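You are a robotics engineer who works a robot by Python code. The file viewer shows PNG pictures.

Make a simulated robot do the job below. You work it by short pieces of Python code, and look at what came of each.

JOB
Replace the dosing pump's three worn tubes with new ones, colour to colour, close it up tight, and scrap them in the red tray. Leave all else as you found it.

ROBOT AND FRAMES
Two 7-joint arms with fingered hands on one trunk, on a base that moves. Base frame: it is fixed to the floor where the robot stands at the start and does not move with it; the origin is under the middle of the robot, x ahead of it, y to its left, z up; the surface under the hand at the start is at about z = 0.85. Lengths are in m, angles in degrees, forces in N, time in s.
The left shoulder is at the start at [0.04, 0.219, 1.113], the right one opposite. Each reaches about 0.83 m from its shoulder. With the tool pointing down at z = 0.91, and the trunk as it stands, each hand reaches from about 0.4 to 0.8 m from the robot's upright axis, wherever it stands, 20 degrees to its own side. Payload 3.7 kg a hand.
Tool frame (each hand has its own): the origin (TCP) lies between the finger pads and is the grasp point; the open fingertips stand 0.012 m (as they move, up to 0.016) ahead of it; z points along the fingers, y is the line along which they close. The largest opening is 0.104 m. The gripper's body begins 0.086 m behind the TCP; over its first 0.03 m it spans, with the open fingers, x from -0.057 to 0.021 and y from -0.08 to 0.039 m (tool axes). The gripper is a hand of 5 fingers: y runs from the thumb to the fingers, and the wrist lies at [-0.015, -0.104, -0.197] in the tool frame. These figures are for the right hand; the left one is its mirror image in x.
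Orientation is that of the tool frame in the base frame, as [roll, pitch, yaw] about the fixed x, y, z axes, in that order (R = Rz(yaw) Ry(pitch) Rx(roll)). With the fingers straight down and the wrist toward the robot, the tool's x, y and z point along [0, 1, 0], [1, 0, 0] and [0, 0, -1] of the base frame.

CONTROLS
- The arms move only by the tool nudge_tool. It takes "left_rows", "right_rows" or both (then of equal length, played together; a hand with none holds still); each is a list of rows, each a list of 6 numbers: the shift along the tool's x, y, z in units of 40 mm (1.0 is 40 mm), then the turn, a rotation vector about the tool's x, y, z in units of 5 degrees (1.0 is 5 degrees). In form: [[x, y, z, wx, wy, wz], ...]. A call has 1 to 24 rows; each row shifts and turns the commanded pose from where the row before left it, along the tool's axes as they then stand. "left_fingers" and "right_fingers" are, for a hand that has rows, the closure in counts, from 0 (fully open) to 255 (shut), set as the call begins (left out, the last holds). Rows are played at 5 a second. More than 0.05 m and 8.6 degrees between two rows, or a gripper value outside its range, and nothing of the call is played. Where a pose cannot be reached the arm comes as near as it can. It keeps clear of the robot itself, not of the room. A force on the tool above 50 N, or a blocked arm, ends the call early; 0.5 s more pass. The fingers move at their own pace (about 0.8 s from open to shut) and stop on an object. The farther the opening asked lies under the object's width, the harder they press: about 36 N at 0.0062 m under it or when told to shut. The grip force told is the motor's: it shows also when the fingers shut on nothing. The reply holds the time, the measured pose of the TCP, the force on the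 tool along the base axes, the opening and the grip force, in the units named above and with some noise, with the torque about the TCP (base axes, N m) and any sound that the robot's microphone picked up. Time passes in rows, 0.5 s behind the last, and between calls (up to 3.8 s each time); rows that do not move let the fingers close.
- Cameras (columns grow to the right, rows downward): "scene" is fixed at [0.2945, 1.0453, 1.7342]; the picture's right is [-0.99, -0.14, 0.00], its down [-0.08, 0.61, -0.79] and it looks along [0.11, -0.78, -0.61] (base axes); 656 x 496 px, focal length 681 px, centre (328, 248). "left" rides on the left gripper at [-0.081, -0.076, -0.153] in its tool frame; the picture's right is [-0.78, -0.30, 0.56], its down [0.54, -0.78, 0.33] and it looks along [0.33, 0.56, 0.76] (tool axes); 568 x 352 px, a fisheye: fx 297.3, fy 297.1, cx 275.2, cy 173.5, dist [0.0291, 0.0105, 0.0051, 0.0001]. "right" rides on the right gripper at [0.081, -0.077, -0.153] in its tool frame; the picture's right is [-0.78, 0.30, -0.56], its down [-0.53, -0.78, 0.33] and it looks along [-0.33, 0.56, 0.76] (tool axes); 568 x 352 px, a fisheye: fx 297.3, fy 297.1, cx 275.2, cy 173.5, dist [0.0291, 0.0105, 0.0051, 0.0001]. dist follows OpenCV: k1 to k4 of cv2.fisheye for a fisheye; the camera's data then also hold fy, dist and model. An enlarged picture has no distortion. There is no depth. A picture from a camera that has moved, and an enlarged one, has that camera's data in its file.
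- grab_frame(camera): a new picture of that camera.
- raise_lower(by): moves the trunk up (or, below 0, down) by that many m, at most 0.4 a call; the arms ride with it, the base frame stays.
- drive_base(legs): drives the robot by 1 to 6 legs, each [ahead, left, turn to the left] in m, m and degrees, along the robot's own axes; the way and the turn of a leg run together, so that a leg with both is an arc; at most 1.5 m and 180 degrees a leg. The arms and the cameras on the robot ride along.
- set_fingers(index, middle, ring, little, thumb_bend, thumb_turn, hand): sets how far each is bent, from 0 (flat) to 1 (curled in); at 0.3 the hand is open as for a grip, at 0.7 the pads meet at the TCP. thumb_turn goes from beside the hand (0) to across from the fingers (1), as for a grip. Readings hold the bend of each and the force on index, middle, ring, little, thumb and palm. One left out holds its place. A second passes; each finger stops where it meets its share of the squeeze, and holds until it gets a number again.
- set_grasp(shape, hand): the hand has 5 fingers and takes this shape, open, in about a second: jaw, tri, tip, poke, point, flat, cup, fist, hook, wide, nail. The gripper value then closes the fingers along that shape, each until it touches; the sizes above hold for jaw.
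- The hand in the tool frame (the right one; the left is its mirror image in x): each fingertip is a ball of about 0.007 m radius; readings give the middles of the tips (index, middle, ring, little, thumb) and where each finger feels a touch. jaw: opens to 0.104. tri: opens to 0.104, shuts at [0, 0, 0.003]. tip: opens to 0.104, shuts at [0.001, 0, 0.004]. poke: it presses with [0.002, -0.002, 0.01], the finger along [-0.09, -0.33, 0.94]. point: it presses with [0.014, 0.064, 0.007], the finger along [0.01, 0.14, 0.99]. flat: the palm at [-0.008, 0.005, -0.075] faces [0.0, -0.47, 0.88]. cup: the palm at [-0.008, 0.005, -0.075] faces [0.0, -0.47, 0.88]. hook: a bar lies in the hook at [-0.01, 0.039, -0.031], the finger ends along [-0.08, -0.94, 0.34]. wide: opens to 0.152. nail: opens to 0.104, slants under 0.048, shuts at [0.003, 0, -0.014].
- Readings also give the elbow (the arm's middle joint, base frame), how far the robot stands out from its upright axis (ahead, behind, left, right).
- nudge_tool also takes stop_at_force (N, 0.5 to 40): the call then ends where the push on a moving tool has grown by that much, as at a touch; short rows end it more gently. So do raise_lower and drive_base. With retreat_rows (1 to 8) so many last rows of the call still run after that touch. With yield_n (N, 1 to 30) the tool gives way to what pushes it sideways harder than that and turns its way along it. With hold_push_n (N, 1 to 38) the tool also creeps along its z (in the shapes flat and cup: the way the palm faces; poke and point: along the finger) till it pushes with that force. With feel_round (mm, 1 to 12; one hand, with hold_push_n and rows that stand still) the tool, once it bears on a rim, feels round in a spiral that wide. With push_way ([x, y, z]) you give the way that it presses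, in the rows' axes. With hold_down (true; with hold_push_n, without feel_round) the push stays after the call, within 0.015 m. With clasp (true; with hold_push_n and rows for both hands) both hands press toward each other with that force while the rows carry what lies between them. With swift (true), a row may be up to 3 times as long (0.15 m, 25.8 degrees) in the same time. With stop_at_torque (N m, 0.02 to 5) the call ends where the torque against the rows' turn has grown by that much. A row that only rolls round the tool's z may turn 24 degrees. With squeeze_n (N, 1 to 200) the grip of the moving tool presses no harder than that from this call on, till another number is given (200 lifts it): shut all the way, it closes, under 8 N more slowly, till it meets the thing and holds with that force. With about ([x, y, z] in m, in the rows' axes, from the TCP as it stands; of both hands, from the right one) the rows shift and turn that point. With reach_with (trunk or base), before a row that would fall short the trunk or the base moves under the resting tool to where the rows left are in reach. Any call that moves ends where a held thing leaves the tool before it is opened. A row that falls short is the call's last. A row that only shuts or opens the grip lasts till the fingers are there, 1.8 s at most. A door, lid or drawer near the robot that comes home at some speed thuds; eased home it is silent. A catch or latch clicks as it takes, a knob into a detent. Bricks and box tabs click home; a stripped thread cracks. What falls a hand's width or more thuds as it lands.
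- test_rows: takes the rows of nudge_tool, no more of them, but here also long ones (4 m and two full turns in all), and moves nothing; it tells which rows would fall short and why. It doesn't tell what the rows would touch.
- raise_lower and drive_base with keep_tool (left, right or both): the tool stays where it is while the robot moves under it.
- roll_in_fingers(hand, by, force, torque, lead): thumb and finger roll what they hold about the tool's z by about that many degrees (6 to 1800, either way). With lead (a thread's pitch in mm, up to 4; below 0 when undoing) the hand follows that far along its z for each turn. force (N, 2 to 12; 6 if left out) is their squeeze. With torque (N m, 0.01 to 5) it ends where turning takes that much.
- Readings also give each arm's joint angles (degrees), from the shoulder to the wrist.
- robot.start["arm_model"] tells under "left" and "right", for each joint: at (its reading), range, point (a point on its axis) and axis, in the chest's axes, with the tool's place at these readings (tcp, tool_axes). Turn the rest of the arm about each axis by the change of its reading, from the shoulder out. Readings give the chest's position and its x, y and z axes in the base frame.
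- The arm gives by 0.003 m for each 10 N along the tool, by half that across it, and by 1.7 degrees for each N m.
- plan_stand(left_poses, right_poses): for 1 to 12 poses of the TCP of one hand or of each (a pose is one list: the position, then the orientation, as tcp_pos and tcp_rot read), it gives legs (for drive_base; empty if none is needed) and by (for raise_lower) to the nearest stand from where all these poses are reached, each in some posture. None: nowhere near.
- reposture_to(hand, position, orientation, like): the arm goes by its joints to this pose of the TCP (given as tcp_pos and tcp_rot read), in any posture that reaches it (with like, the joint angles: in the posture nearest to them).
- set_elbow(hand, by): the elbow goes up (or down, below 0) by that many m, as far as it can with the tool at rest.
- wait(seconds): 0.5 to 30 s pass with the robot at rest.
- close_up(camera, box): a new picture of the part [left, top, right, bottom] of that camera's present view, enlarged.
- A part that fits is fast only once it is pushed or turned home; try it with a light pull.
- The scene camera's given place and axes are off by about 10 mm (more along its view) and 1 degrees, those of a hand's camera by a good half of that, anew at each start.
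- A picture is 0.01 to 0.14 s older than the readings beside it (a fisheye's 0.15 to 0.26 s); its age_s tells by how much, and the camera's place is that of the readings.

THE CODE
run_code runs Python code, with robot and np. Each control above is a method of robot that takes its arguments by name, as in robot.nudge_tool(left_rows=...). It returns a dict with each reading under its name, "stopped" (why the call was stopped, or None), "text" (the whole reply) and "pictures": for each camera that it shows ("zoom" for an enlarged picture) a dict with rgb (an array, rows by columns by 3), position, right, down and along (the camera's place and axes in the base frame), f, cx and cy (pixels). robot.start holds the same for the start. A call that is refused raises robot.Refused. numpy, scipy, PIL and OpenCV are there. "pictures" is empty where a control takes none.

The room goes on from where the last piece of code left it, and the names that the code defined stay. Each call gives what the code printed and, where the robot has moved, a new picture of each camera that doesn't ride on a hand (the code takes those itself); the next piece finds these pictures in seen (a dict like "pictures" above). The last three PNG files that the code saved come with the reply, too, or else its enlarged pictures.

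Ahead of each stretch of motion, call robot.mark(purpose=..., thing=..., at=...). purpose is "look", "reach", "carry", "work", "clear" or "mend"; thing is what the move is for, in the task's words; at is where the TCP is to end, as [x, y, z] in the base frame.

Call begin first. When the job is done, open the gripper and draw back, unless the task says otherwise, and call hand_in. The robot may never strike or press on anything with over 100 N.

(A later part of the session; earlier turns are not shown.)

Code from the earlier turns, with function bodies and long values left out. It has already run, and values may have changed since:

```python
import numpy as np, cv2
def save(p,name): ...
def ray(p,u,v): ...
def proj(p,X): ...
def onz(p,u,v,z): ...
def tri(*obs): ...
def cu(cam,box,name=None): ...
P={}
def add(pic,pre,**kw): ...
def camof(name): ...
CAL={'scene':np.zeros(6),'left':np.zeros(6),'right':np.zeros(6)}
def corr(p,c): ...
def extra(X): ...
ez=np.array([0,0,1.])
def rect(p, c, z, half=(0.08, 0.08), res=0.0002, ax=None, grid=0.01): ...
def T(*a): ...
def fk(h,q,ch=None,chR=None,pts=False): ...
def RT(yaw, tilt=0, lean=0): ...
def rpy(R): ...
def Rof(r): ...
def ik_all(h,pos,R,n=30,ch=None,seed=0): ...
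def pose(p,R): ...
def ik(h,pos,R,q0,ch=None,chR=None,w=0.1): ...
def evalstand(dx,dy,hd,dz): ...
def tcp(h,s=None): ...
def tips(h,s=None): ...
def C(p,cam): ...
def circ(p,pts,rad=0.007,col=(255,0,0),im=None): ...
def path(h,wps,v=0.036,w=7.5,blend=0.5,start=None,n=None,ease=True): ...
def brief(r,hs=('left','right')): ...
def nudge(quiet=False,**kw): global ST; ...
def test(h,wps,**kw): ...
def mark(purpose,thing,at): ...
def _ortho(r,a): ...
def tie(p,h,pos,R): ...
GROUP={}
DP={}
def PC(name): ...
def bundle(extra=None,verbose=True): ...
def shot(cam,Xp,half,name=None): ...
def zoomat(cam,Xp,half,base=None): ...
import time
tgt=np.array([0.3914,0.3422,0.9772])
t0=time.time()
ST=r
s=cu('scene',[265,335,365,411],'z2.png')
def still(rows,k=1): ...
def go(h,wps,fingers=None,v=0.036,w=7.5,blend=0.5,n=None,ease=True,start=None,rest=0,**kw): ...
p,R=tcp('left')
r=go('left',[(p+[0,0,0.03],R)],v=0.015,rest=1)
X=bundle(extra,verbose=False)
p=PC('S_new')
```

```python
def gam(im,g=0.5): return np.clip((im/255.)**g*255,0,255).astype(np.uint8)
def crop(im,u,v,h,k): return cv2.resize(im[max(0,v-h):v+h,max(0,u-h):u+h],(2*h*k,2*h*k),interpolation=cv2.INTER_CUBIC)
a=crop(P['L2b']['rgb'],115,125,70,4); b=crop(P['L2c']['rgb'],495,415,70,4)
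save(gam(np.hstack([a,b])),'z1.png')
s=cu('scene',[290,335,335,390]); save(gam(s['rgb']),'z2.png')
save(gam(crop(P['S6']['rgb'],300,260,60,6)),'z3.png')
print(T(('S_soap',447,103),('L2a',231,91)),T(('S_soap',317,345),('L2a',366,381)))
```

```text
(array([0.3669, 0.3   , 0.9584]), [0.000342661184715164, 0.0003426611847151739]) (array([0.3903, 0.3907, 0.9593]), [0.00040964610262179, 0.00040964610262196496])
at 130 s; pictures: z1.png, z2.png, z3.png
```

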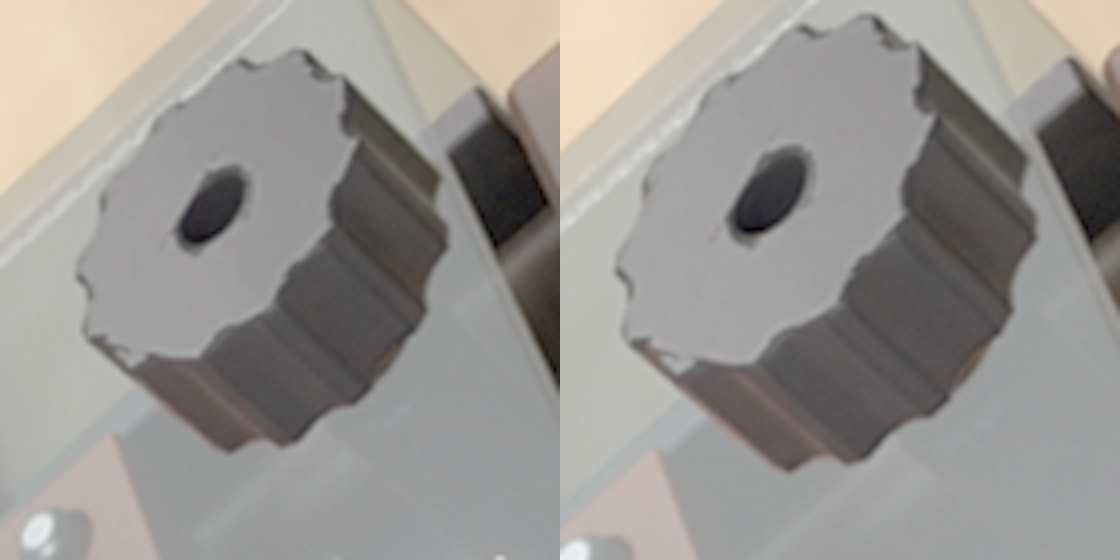

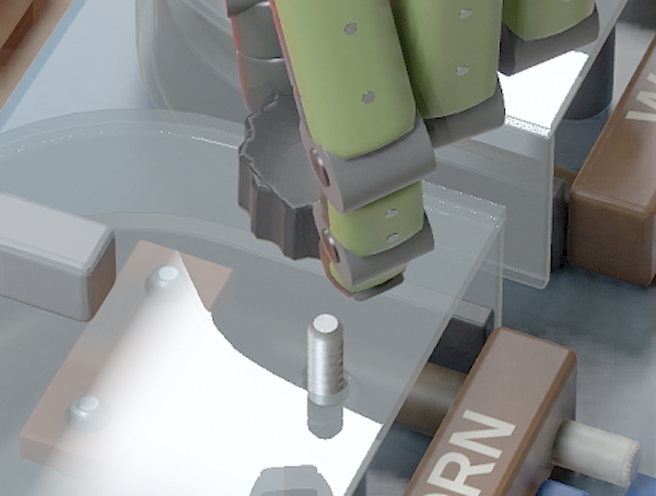

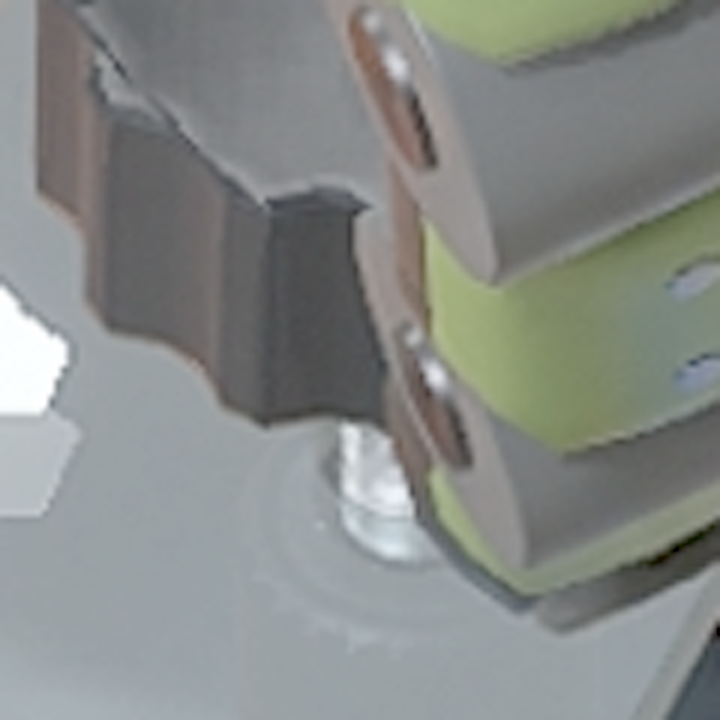

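```python
AX=(np.array([1.,0,0]),np.array([0,1.,0]))
save(rect(PC('L0'),[0.58,0.42],0.852,half=(0.3,0.24),res=0.0007,ax=AX,grid=0.05),'z1.png')
S=C(robot.grab_frame(camera='scene')['pictures']['scene'],'scene')
save(rect(S,[0.58,0.42],0.852,half=(0.3,0.24),res=0.0007,ax=AX,grid=0.05),'z2.png')
print('board corner',T(('S0',340,476),('L_soap',131,554)), T(('S0',16,357),('L_all',33,125)))
print('table edge',T(('S0',16,357),('L0',316,43)))
for z in [0.93,0.95,0.97,0.99]:
    a=[onz(PC('S0'),u,v,z) for u,v in [(0,424),(195,492)]]; b=[onz(PC('L0'),u,v,z) for u,v in [(249,80),(262,300)]]
    print(z,np.interp(0.6,[a[1][0],a[0][0]],[a[1][1],a[0][1]]),np.interp(0.6,[b[1][0],b[0][0]],[b[1][1],b[0][1]]),b)
```

```text
board corner (array([0.3366, 0.4376, 0.8622]), [0.0005524170232584896, 0.0005524170232585681]) (array([0.9102, 0.2844, 0.8614]), [0.0020617010516523785, 0.0020617010516523833])
table edge (array([0.9148, 0.2803, 0.8612]), [0.0019579757522335144, 0.0019579757522335266])
0.93 0.5156329418964126 0.5254027179121936 [array([0.875 , 0.4475, 0.93  ]), array([0.4375, 0.5714, 0.93  ])]
0.95 0.5267130431277398 0.5101351021313708 [array([0.8477, 0.4399, 0.95  ]), array([0.4327, 0.5575, 0.95  ])]
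0.97 0.5377931443590668 0.4948674863505479 [array([0.8205, 0.4324, 0.97  ]), array([0.4279, 0.5436, 0.97  ])]
0.99 0.548873245590394 0.47959987056972503 [array([0.7932, 0.4249, 0.99  ]), array([0.423 , 0.5297, 0.99  ])]
at 130 s; pictures: z1.png, z2.png
```

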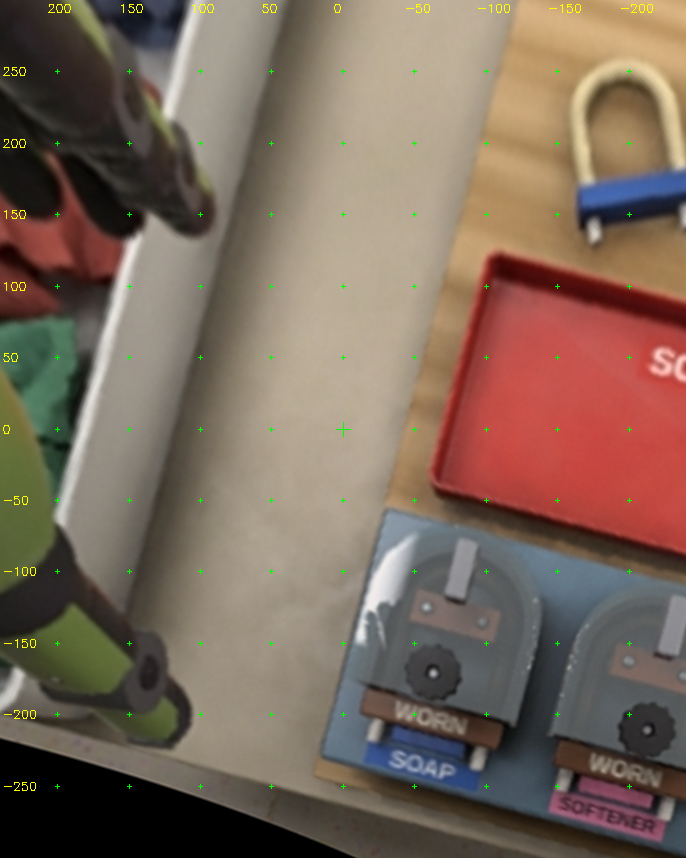

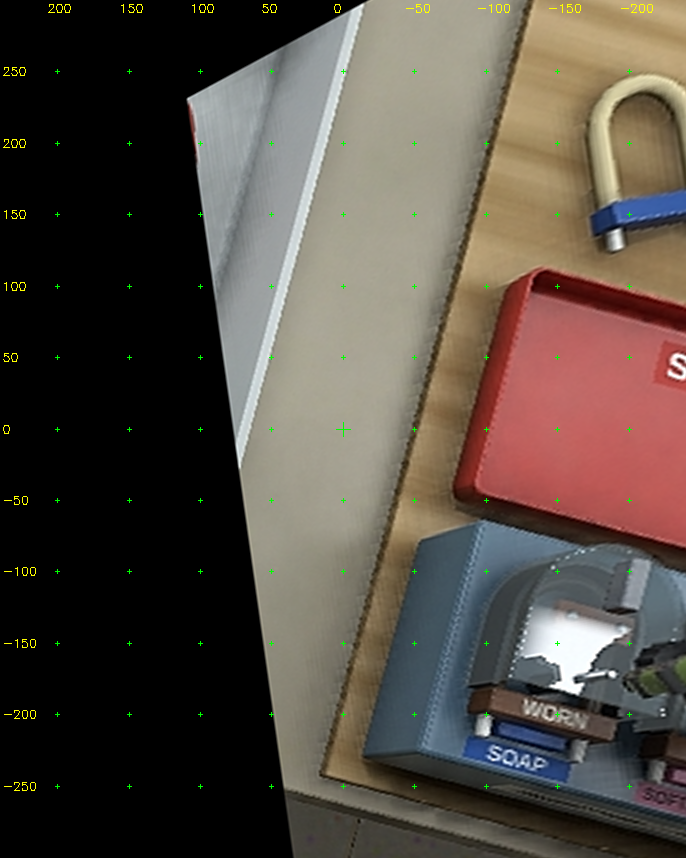

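```python
def poly(im,p,pts,col=(255,0,0),closed=True):
    uv=proj(p,np.array(pts)); cv2.polylines(im,[np.round(uv*8).astype(np.int32)],closed,col,1,cv2.LINE_AA,3); return im
def ring(c,R,r,dz=0,n=48):
    t=np.linspace(0,2*np.pi,n); return c+(np.stack([r*np.cos(t),r*np.sin(t),0*t+dz],1))@R.T
def drawnut(p,top,R=np.eye(3),im=None):
    im=gam(p['rgb'],0.6) if im is None else im
    poly(im,p,ring(top,R,0.0149)); poly(im,p,ring(top,R,0.0149,-0.0115),(0,255,0)); poly(im,p,ring(top,R,0.0033),(255,255,0)); return im
ims=[]
for n,uv in [('L6',(235,257)),('L7',(195,228))]:
    p=C(P[n],'left'); pos,R=p['tcp']; o,d=ray(p,*uv); o=R.T@(o-pos); d=R.T@d
    for z in [-0.001,-0.003,-0.005]: print(n,o+d*(z-o[2])/d[2])
    top=pos+R@(o+d*(-0.003-o[2])/d[2]); ims.append(drawnut(p,top))
save(np.hstack(ims),'z1.png'); print(ST['left_fingertips'])
```

```text
L6 [ 0.0011  0.0001 -0.001 ]
L6 [-0.     -0.0009 -0.003 ]
L6 [-0.0011 -0.0019 -0.005 ]
L7 [ 0.0011  0.0038 -0.001 ]
L7 [ 0.      0.0028 -0.003 ]
L7 [-0.0011  0.0018 -0.005 ]
[[-0.0004, 0.0205, 0.0038], [0.0078, -0.0018, -0.0587], [0.0253, -0.0039, -0.0647], [0.0372, -0.0054, -0.0707], [-0.0009, -0.0144, 0.0028]]
at 130 s; pictures: z1.png
```

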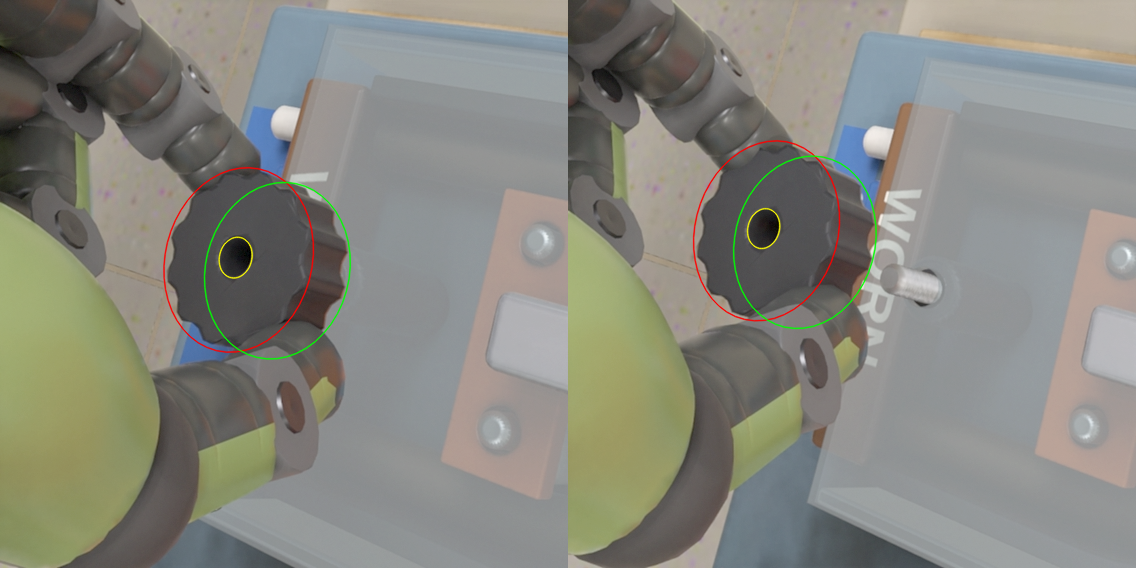

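```python
d=X['a_knob']-X['c_knob']; d[2]=0; ey=d/np.linalg.norm(d); ex=np.array([ey[1],-ey[0],0]); YP=np.degrees(np.arctan2(ex[1],ex[0])); print(YP)
def K(k,x,y,z): return X[k+'_knob']*[1,1,0]+ex*x+ey*y+ez*z
NP={'a':K('a',0.035,0.14,0.866)}
R0=RT(YP)
wps=[(K('a',0.025,0.10,1.01),RT(35)),(K('a',0.035,0.14,0.96),RT(YP+8)),(K('a',0.035,0.14,0.885),R0)]
rows=test('left',wps)
mark('carry','thumb nut of the soap head',NP['a'])
r=go('left',wps,rest=1,squeeze_n=8)
print(r['left_fingertips'])
pos,R=tcp('left'); p=shot('left',pos+[0,0,-0.005],70,'L8'); save(drawnut(p,pos+R@[0,-0.0009,-0.003]),'z1.png')
```

```text
-14.906696399819664
21 rows: every row is in reach
left fingertips at the last pose, as now bent (base frame): [[0.48, 0.464, 0.881], [0.461, 0.477, 0.944], [0.463, 0.494, 0.95], [0.464, 0.506, 0.955], [0.446, 0.472, 0.883]]
>> left joints allow a turn about the tool's z of: [80.0, -180.0]
t=135.1 left [0.46, 0.4687, 0.8832] [179.8, -0.1, 75.2] F [-0.7, -0.7, -0.5] M [0.0, 0.02, -0.01] open 0.0229 grip 7.9 ff [8.2, 0.0, 0.0, 0.0, 8.1, 0.1] q [-24.  97.  13.  98.  99. -42.  -8.] chest z 1.1111
[[-0.0002, 0.017, 0.0037], [0.0078, -0.0018, -0.0587], [0.0264, -0.0038, -0.0654], [0.0368, -0.0049, -0.0706], [-0.0001, -0.0195, 0.0027]]
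at 135 s; pictures: scene, z1.png
```

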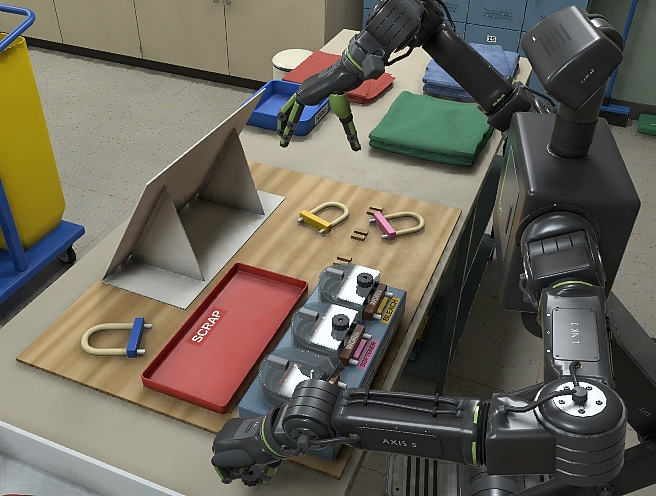

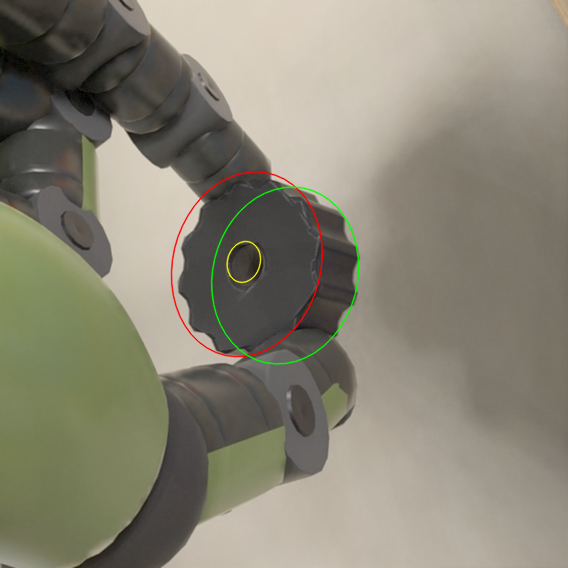

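```python
pos,R=tcp('left')
r=go('left',[(np.r_[pos[:2],0.860],R0)],v=0.004,ease=False,stop_at_force=2.0)
pos,R=tcp('left'); p=shot('left',pos+[0,0,-0.005],70,'L9'); save(drawnut(p,pos+R@[0,-0.0009,-0.003]),'z1.png')
```

```text
STOPPED: stopped in row 6 (left hand): the force on the tool changed by as much as was asked; the commanded pose now lies on the row's line, as far along as the tool got
>> left joints allow a turn about the tool's z of: [70.0, -170.0]
>> stopped in row 6 (left hand): the force on the tool changed by as much as was asked; the commanded pose now lies on the row's line, as far along as the tool got
t=137.0 left [0.4614, 0.4695, 0.8657] [179.9, 0.0, 74.9] F [0.2, -0.7, 1.1] M [0.0, -0.05, 0.01] open 0.0226 grip 8.0 ff [8.2, 0.0, 0.1, 0.1, 7.8, 0.0] q [-28.  98.  13.  97. 102. -37. -10.] chest z 1.1111
at 137 s; pictures: scene, z1.png
```

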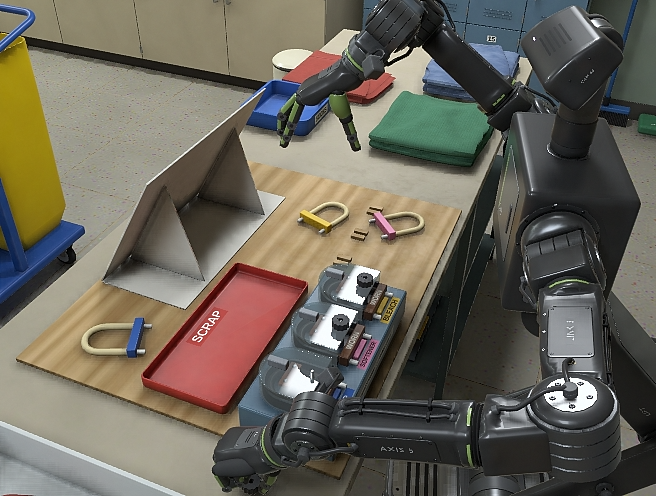

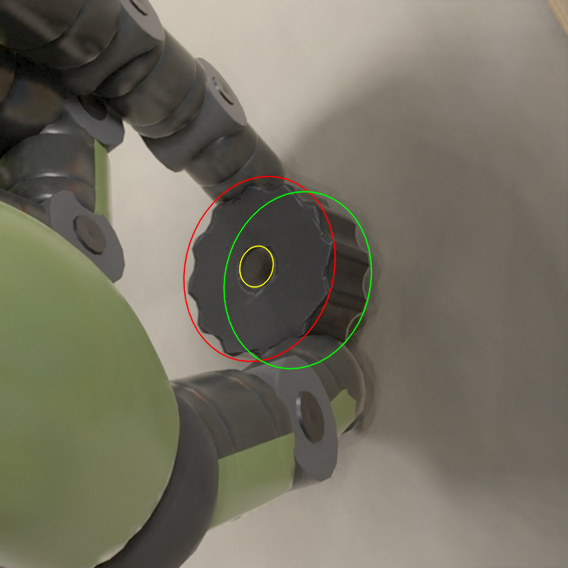

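```python
NP['a']=tcp('left')
pos,R=NP['a']
mark('clear','thumb nut of the soap head',pos+[0,0,0.03])
r=nudge(left_rows=[[0]*6]*2,left_fingers=140)
p=shot('left',pos+[0,0,-0.005],70,'L10'); save(drawnut(p,pos+R@[0,-0.0009,-0.003]),'z1.png')
RL=RT(YP-90)
HA=K('a',0.054,0,0.971)
mark('reach','cover of the soap head',HA)
wps=[(pos+[0,0,0.05],R),(K('a',0.04,0.11,0.99),RT(YP-30)),(HA+[0,0,0.045],RL)]
r=go('left',wps)
ST=robot.set_grasp(shape='tri',hand='left'); print(ST['left_fingertips'],ST['left_opening'])
p=shot('left',HA,90,'L11'); save(circ(p,tips('left')),'z2.png')
```

```text
>> left joints allow a turn about the tool's z of: [70.0, -170.0]
t=138.6 left [0.4612, 0.4695, 0.8653] [179.9, 0.0, 74.9] F [0.6, 0.3, 0.0] M [0.02, 0.0, 0.02] open 0.0466 grip 0.0 ff [0.0, 0.0, 0.0, 0.0, 0.0, 0.1] q [-28.  98.  13.  97. 102. -37. -10.] chest z 1.1111
>> left joints allow a turn about the tool's z of: [90.0, -240.0]
t=142.1 left [0.4429, 0.3275, 1.0154] [179.8, 0.1, -14.8] F [-0.2, 0.0, -0.3] M [0.05, 0.0, -0.02] open 0.0466 grip 0.0 ff [0.0, 0.0, 0.0, 0.0, 0.0, 0.0] q [-48. 125.  44.  78. 151. -88. -94.] chest z 1.1087
[[-0.009, 0.0584, 0.0027], [0.0089, 0.0564, 0.004], [0.0253, -0.0064, -0.0556], [0.0373, -0.0083, -0.0625], [-0.0001, -0.0587, 0.0022]] 0.0974
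at 143 s; pictures: scene, z1.png, z2.png
```

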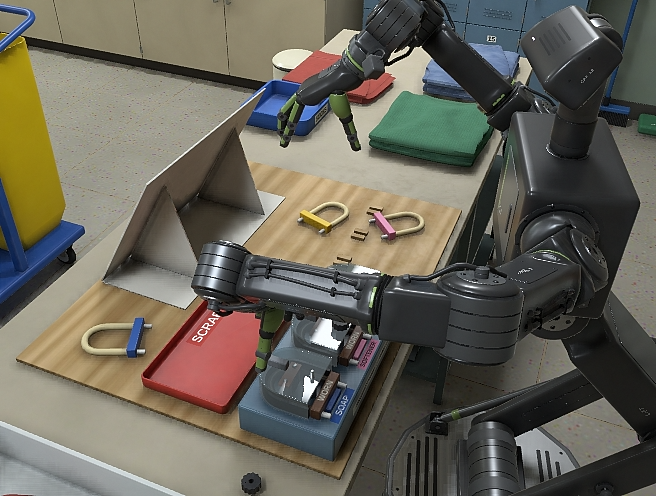

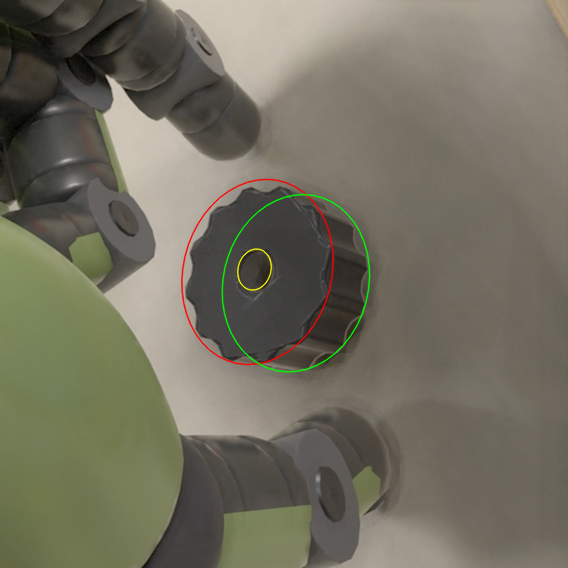

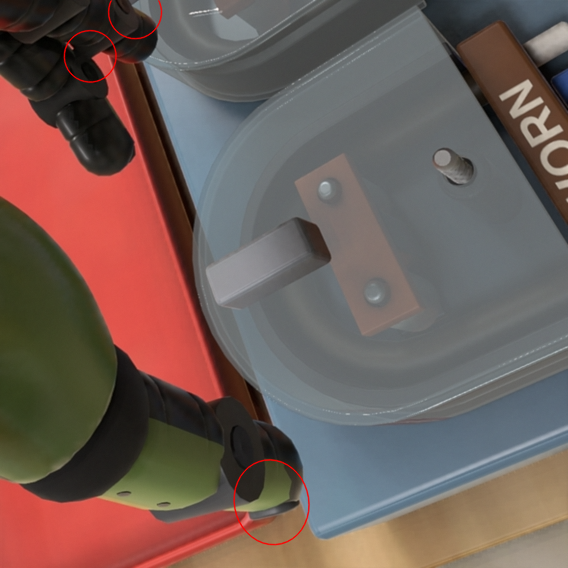

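```python
for k in sorted(X):
    if k[:2]=='a_': print(k,np.round(1000*np.array([ex,ey,ez])@(X[k]-X['a_knob']*[1,1,0]),1))
def rectpts(k,x0,x1,y0,y1,z): return [K(k,x0,y0,z),K(k,x1,y0,z),K(k,x1,y1,z),K(k,x0,y1,z)]
def drawhead(p,k,im=None,bar=True,handle=True):
    im=gam(p['rgb'],0.8) if im is None else im
    if handle: poly(im,p,rectpts(k,0.041,0.072,-0.0052,0.0052,0.9728))
    if bar: poly(im,p,rectpts(k,-0.029,-0.0143,-0.041,0.041,0.9362))
    poly(im,p,ring(K(k,0,0,0.9729),np.eye(3),0.003),(0,255,0))
    for s in (-1,1): poly(im,p,ring(K(k,0.0365,s*0.0158,0.9525),np.eye(3),0.003),(0,255,0))
    poly(im,p,rectpts(k,-0.056,-0.0415,-0.035,0.035,0.9187),(255,255,0))
    return im
save(drawhead(C(P['L11'],'left'),'a'),'z1.png')
HA=K('a',0.0565,0,0.9712)
r=go('left',[(HA,RL)],fingers=185,v=0.015,rest=1); print(r['left_fingertips'])
p=shot('left',HA,70,'L12'); save(circ(p,tips('left'),im=drawhead(p,'a')),'z2.png')
```

```text
a_bFL [-14.7  41.  936.3]
a_bFR [-14.5 -40.4 936.7]
a_bNL [-29.3  41.  936.8]
a_bNR [-28.8 -40.2 937.2]
a_hFL [ 71.7   5.  972.9]
a_hFR [ 71.7  -4.8 972.3]
a_hNL [ 40.8   5.  972.9]
a_hNR [ 40.7  -5.3 972.9]
a_knob [  0.    0.  976.6]
a_lNL [-56.   35.2 919.2]
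a_lNR [-56.4 -34.  918.9]
a_pinL [ 36.4  16.1 952.3]
a_pinR [ 36.3 -15.6 952. ]
a_stud [ -0.2   0.6 972.9]
>> left joints allow a turn about the tool's z of: [90.0, -90.0]
t=146.7 left [0.4448, 0.3266, 0.9711] [-179.7, 0.0, -15.2] F [0.3, 1.4, -0.2] M [0.03, -0.02, 0.0] open 0.0301 grip 0.1 ff [0.1, 0.1, 0.1, 0.0, 0.0, 0.0] q [-52. 124.  43.  80. 149. -83. -97.] chest z 1.1087
[[-0.0094, 0.021, 0.0034], [0.0088, 0.022, 0.0039], [0.0253, -0.0064, -0.0556], [0.0373, -0.0083, -0.0625], [-0.0002, -0.0224, 0.0034]]
at 147 s; pictures: scene, z1.png, z2.png
```

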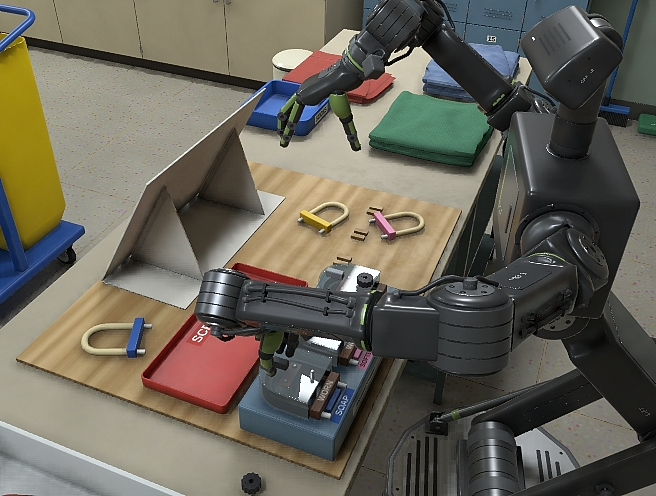

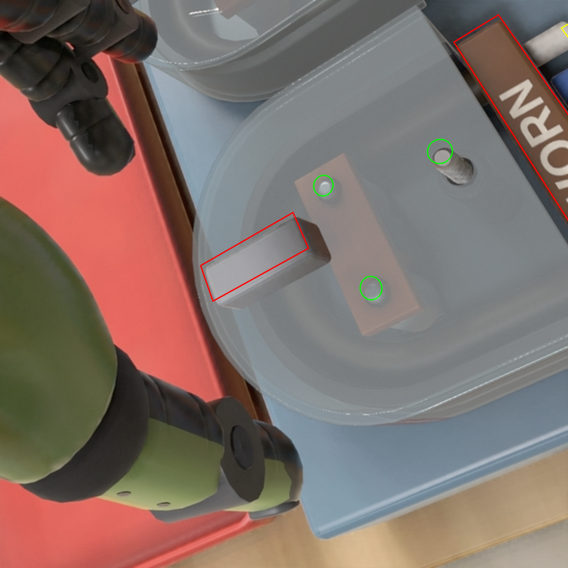

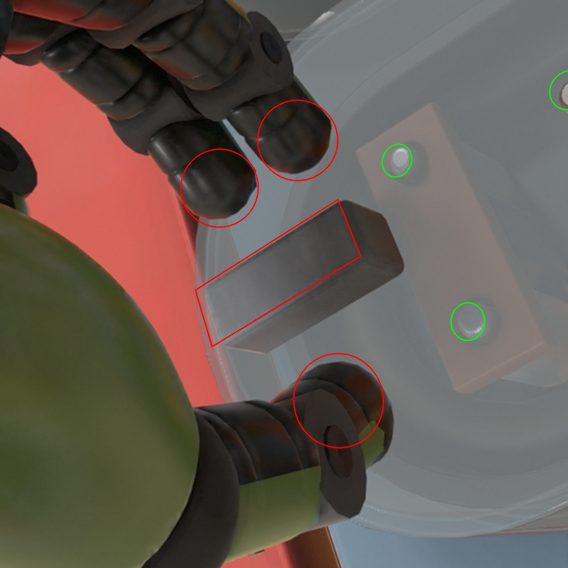

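```python
r=nudge(left_rows=[[0]*6]*2,left_fingers=255,squeeze_n=14); print(r['left_fingertips'])
CG={'a':tcp('left')}
pos,R=CG['a']
p=shot('left',HA,70,'L13'); save(circ(p,tips('left'),im=drawhead(p,'a')),'z1.png')
mark('carry','cover of the soap head',pos+[0,0,0.068])
r=go('left',[(pos+[0,0,0.068],R)],v=0.012,stop_at_force=8); print(r['left_fingertips'])
p=shot('left',tcp('left')[0]+[-0.02,0,-0.03],120,'L14'); save(p,'z2.png')
P['S14']=cu('scene',[230,300,370,430],'z3.png')
```

```text
>> left joints allow a turn about the tool's z of: [90.0, -90.0]
t=148.2 left [0.445, 0.3268, 0.9711] [-179.7, -0.1, -15.2] F [-0.7, -0.3, -0.5] M [-0.02, 0.04, 0.01] open 0.0089 grip 13.8 ff [7.1, 5.7, 0.1, 0.0, 13.0, 0.0] q [-52. 124.  43.  80. 149. -83. -97.] chest z 1.1087
[[-0.0073, 0.0107, 0.0044], [0.0089, 0.0113, 0.0029], [0.0252, -0.007, -0.0581], [0.0368, -0.0088, -0.0652], [-0.0005, -0.0114, 0.0024]]
>> left joints allow a turn about the tool's z of: [60.0, -240.0]
t=151.4 left [0.4447, 0.3279, 1.0404] [-179.7, -0.2, -15.2] F [-0.3, -0.3, -0.8] M [0.02, 0.01, 0.03] open 0.0081 grip 13.7 ff [6.8, 5.9, 0.1, 0.1, 12.7, 0.0] q [-47. 126.  45.  76. 152. -91. -93.] chest z 1.1087
[[-0.009, 0.0114, 0.0039], [0.0089, 0.0113, 0.0029], [0.0243, -0.0048, -0.0657], [0.0369, -0.0053, -0.0703], [-0.0005, -0.0114, 0.0024]]
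at 151 s; pictures: scene, z1.png, z2.png, z3.png
```

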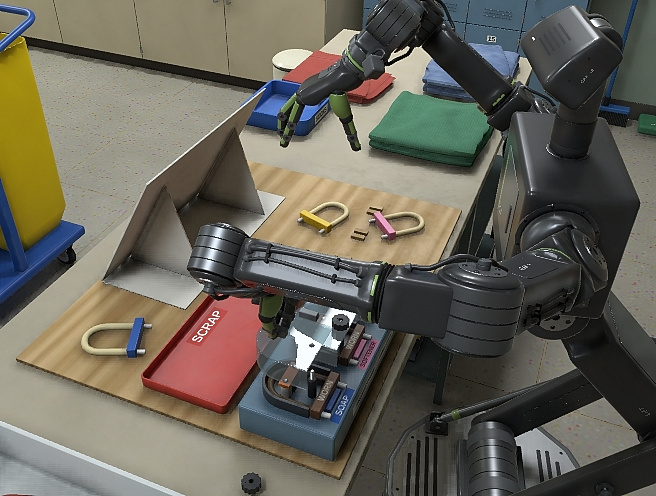

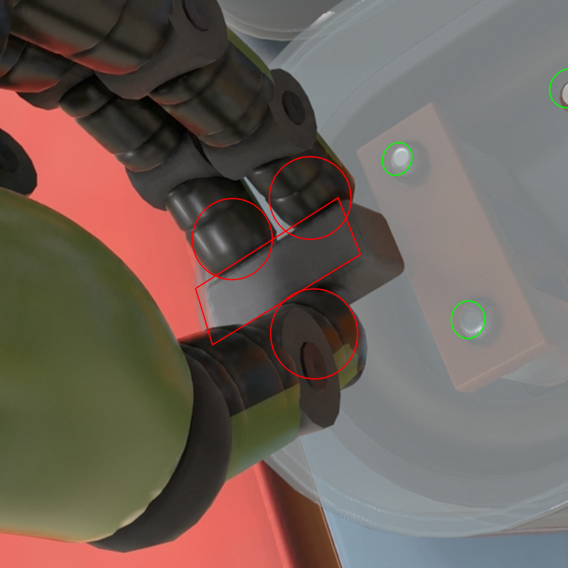

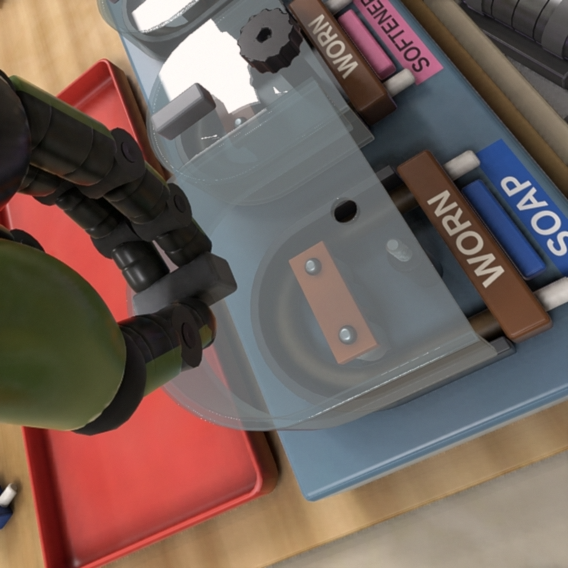

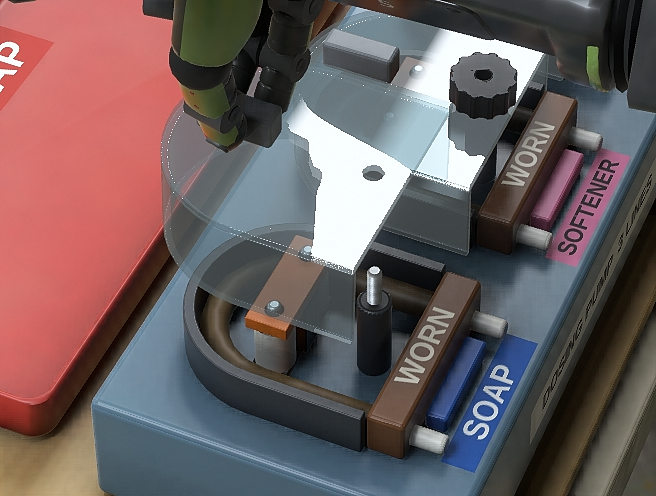

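```python
CP=K('a',0.125,0.153,0.902)
wps=[(K('a',0.10,0.11,1.035),RT(YP-45)),(K('a',0.125,0.153,0.985),RT(YP)),(K('a',0.125,0.153,0.914),RT(YP))]
rows=test('left',wps)
mark('carry','cover of the soap head',CP)
r=go('left',wps,v=0.03,rest=1)
p=shot('left',tcp('left')[0]+[0,-0.03,-0.03],140,'L15'); save(p,'z1.png')
cu('scene',[130,390,290,496],'z2.png')
```

```text
17 rows: every row is in reach
left fingertips at the last pose, as now bent (base frame): [[0.56, 0.446, 0.909], [0.564, 0.464, 0.91], [0.553, 0.483, 0.98], [0.555, 0.495, 0.985], [0.541, 0.461, 0.911]]
>> left joints allow a turn about the tool's z of: [40.0, -30.0]
t=155.3 left [0.5513, 0.4568, 0.9138] [-179.7, 0.0, 75.3] F [1.1, -0.5, -0.9] M [0.0, 0.04, -0.02] open 0.0081 grip 13.8 ff [6.7, 6.0, 0.0, 0.0, 12.6, 0.0] q [-47. 121.  23.  79. 132. -33. -23.] chest z 1.1079
at 155 s; pictures: scene, z1.png, z2.png
```

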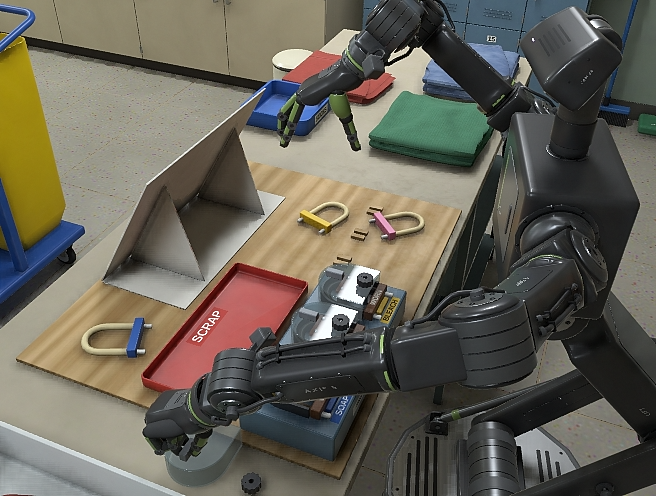

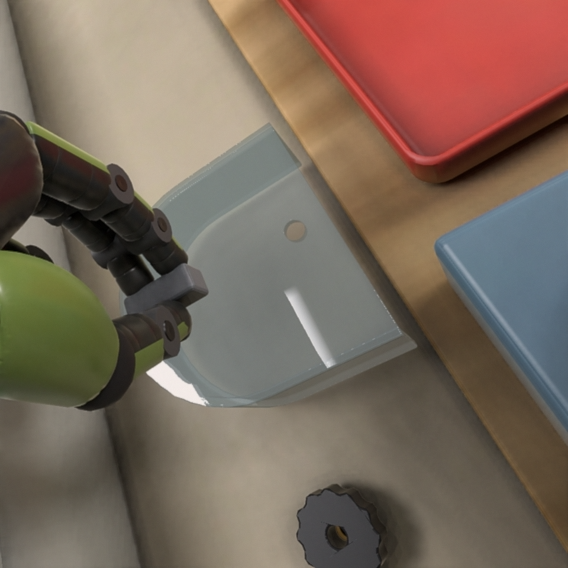

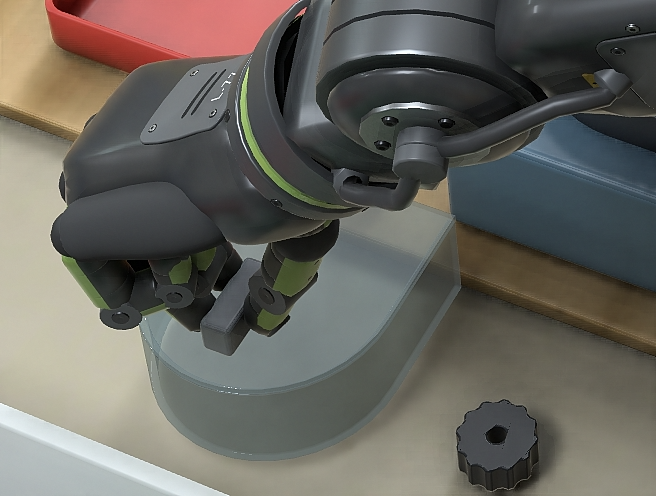

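```python
pos,R=tcp('left')
r=go('left',[(np.r_[pos[:2],0.897],R)],v=0.004,ease=False,stop_at_force=2.5)
p=shot('left',tcp('left')[0]+[0,-0.03,-0.03],140,'L16'); save(p,'z1.png')
```

```text
STOPPED: stopped in row 5 (left hand): the force on the tool changed by as much as was asked; the commanded pose now lies on the row's line, as far along as the tool got
>> left joints allow a turn about the tool's z of: [40.0, -30.0]
>> stopped in row 5 (left hand): the force on the tool changed by as much as was asked; the commanded pose now lies on the row's line, as far along as the tool got
t=156.7 left [0.5524, 0.4575, 0.9046] [-179.8, 0.0, 75.3] F [-0.6, -0.2, 0.3] M [0.02, 0.0, 0.0] open 0.0081 grip 13.9 ff [7.3, 6.3, 0.0, 0.0, 13.3, 0.1] q [-48. 121.  23.  78. 132. -32. -23.] chest z 1.1079
at 157 s; pictures: scene, z1.png
```

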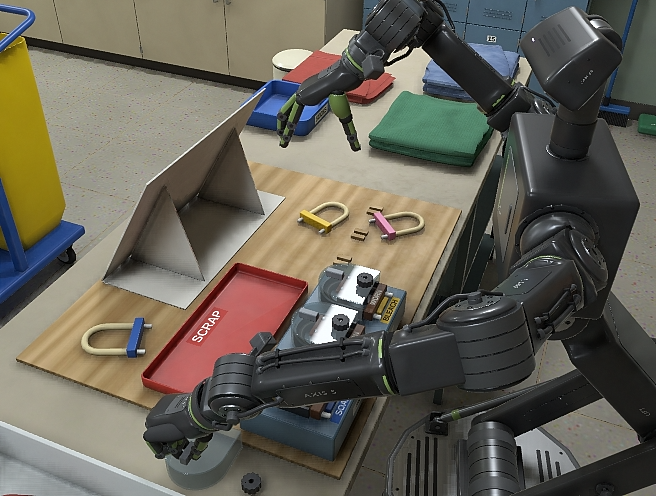

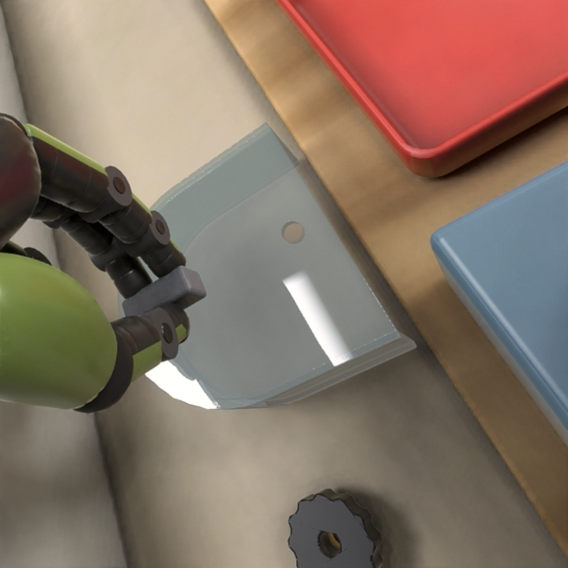

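```python
CPk={'a':tcp('left')}
pos,R=CPk['a']
mark('clear','cover of the soap head',pos+[0,0,0.03])
r=nudge(left_rows=[[0]*6]*2,left_fingers=180)
p=shot('left',pos+[0,-0.03,-0.03],140,'L17'); save(p,'z1.png')
TILT=30
RB=RT(YP-90,TILT)
BALL=np.array([0,0,0.0033])
def bartcp(k,R,x=-0.0222,z=0.929): return K(k,x,0,z)-R@BALL
BA=bartcp('a',RB)
wps=[(pos+[0,0,0.05],R),(K('a',0.06,0.10,1.01),RT(YP-35,8)),(BA+[0,0,0.075],RB)]
rows=test('left',wps+[(BA,RB)])
```

```text
>> left joints allow a turn about the tool's z of: [40.0, -30.0]
t=158.2 left [0.5521, 0.4576, 0.9045] [-179.7, 0.0, 75.3] F [-0.4, -0.1, -0.5] M [0.03, 0.0, 0.0] open 0.0314 grip 0.0 ff [0.0, 0.0, 0.0, 0.0, 0.0, 0.0] q [-48. 121.  23.  78. 132. -32. -23.] chest z 1.1079
19 rows: every row is in reach
left fingertips at the last pose, as now bent (base frame): [[0.356, 0.329, 0.924], [0.371, 0.325, 0.933], [0.363, 0.357, 0.993], [0.369, 0.356, 1.004], [0.374, 0.37, 0.93]]
at 158 s; pictures: scene, z1.png
```

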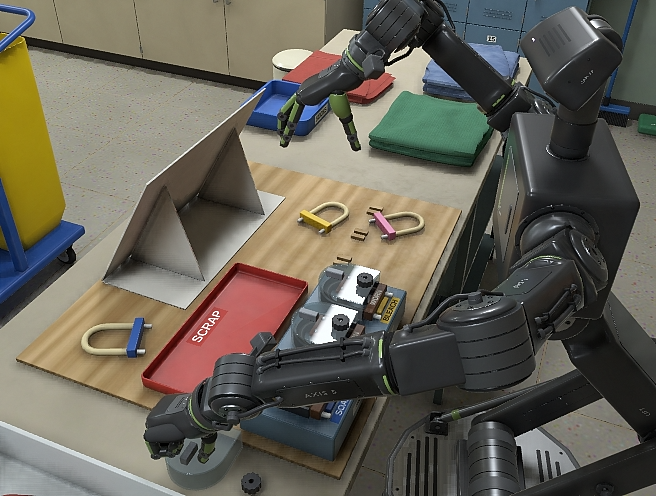

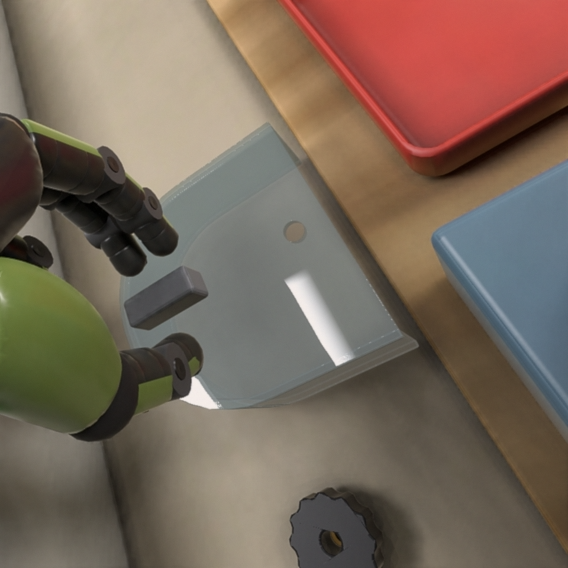

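```python
mark('reach','worn soap tube',BA)
r=go('left',wps,fingers=60)
ST=robot.set_grasp(shape='tip',hand='left'); brief(ST,['left'])
p=shot('left',K('a',0.01,0,0.935),110,'L18'); save(drawhead(p,'a',handle=False),'z1.png')
P['S18']=cu('scene',[245,340,365,430],'z2.png')
```

```text
>> left joints allow a turn about the tool's z of: [120.0, -90.0]
t=161.9 left [0.3661, 0.3487, 1.0069] [179.9, -30.3, -14.8] F [0.2, -0.4, 0.6] M [0.03, 0.0, 0.02] open 0.0785 grip 0.0 ff [0.1, 0.0, 0.1, 0.1, 0.0, 0.1] q [-12.  81.  35. 112. 125. -83. -91.] chest z 1.1089
t=162.8 left [0.3662, 0.3488, 1.0069] [179.9, -30.1, -14.7] F [-0.6, 0.0, -0.3] M [0.01, 0.02, 0.02] open 0.0941 grip 0.0 ff [0.0, 0.0, 0.0, 0.0, 0.0, 0.0] q [-12.  81.  35. 112. 125. -83. -91.] chest z 1.1089
at 163 s; pictures: scene, z1.png, z2.png
```

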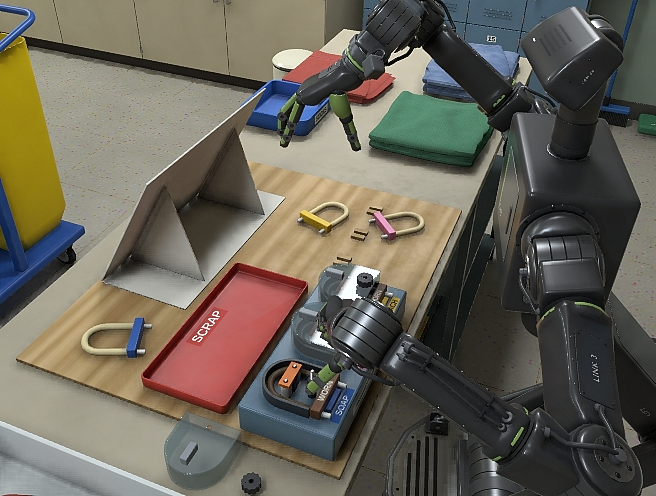

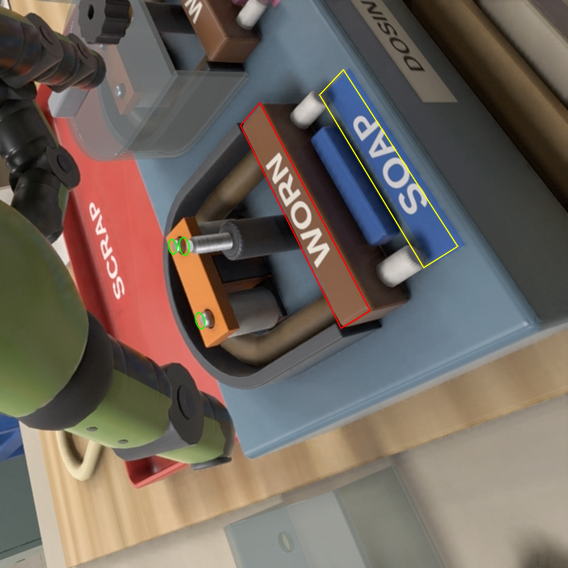

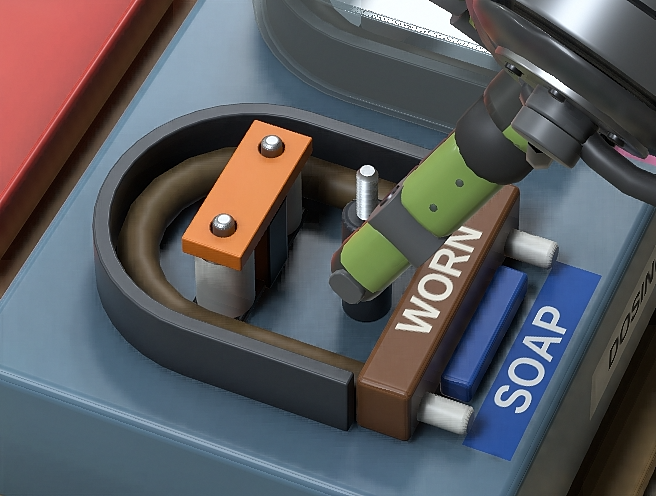

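```python
add('L18','a_',bFR=(240,124),bNR=(261,103),bFL=(342,327),bNL=(370,313),stud=(184,246),lNR=(346,70),lNL=(464,247),pinL=(206,319)); add('L18','box_',FL=(250,458),NL=(538,322)); GROUP['L18']='L18'
add('L11','a_',stud=(442,157),pinR=(325,188),pinL=(372,291),bFR=(457,44),bNR=(500,20)); add('L11','box_',FL=(320,540)); GROUP['L11']='L11'
add('S18','a_',stud=(367,171))
X=bundle(extra,verbose=False); print(CAL,{k:DP[k] for k in ['L11','L18']})
for k in ['a_knob','b_knob','c_knob','a_stud','a_bFL','a_bNR','box_NL','blue_bFL','blue_bNR']: print(k,X[k])
print('wall end',T(('S18',349,391),('L18',343,338)))
save(rect(PC('S18'),K('a',0.02,0,0),0.9365,half=(0.07,0.06),res=0.00015,grid=0.01),'z1.png')
save(rect(PC('S18'),K('a',0.02,0,0),0.9495,half=(0.07,0.06),res=0.00015,grid=0.01),'z2.png')
```

```text
{'scene': array([ 0.0065, -0.0061,  0.0225,  0.0101,  0.0167, -0.0079]), 'left': array([ 0.0003, -0.0046,  0.0016, -0.0064, -0.0012,  0.0145]), 'right': array([ 0.0017, -0.0004,  0.0015, -0.0108, -0.0045,  0.0033])} {'L11': array([-0.0001, -0.0008, -0.0001,  0.0007, -0.0003, -0.0001]), 'L18': array([-0.0002,  0.0003,  0.0002, -0.0002, -0.0011,  0.0024])}
a_knob [0.3909 0.3419 0.9764]
b_knob [0.3614 0.2316 0.9766]
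c_knob [0.332  0.1215 0.9769]
a_stud [0.391  0.3426 0.9732]
a_bFL [0.3873 0.3855 0.9367]
a_bNR [0.3526 0.3107 0.9371]
box_NL [0.3477 0.4176 0.9182]
blue_bFL [0.7221 0.2578 0.8801]
blue_bNR [0.7205 0.1764 0.8795]
wall end (array([0.389 , 0.3884, 0.938 ]), [0.00036133723877535586, 0.0003613372387753259])
at 163 s; pictures: z1.png, z2.png
```

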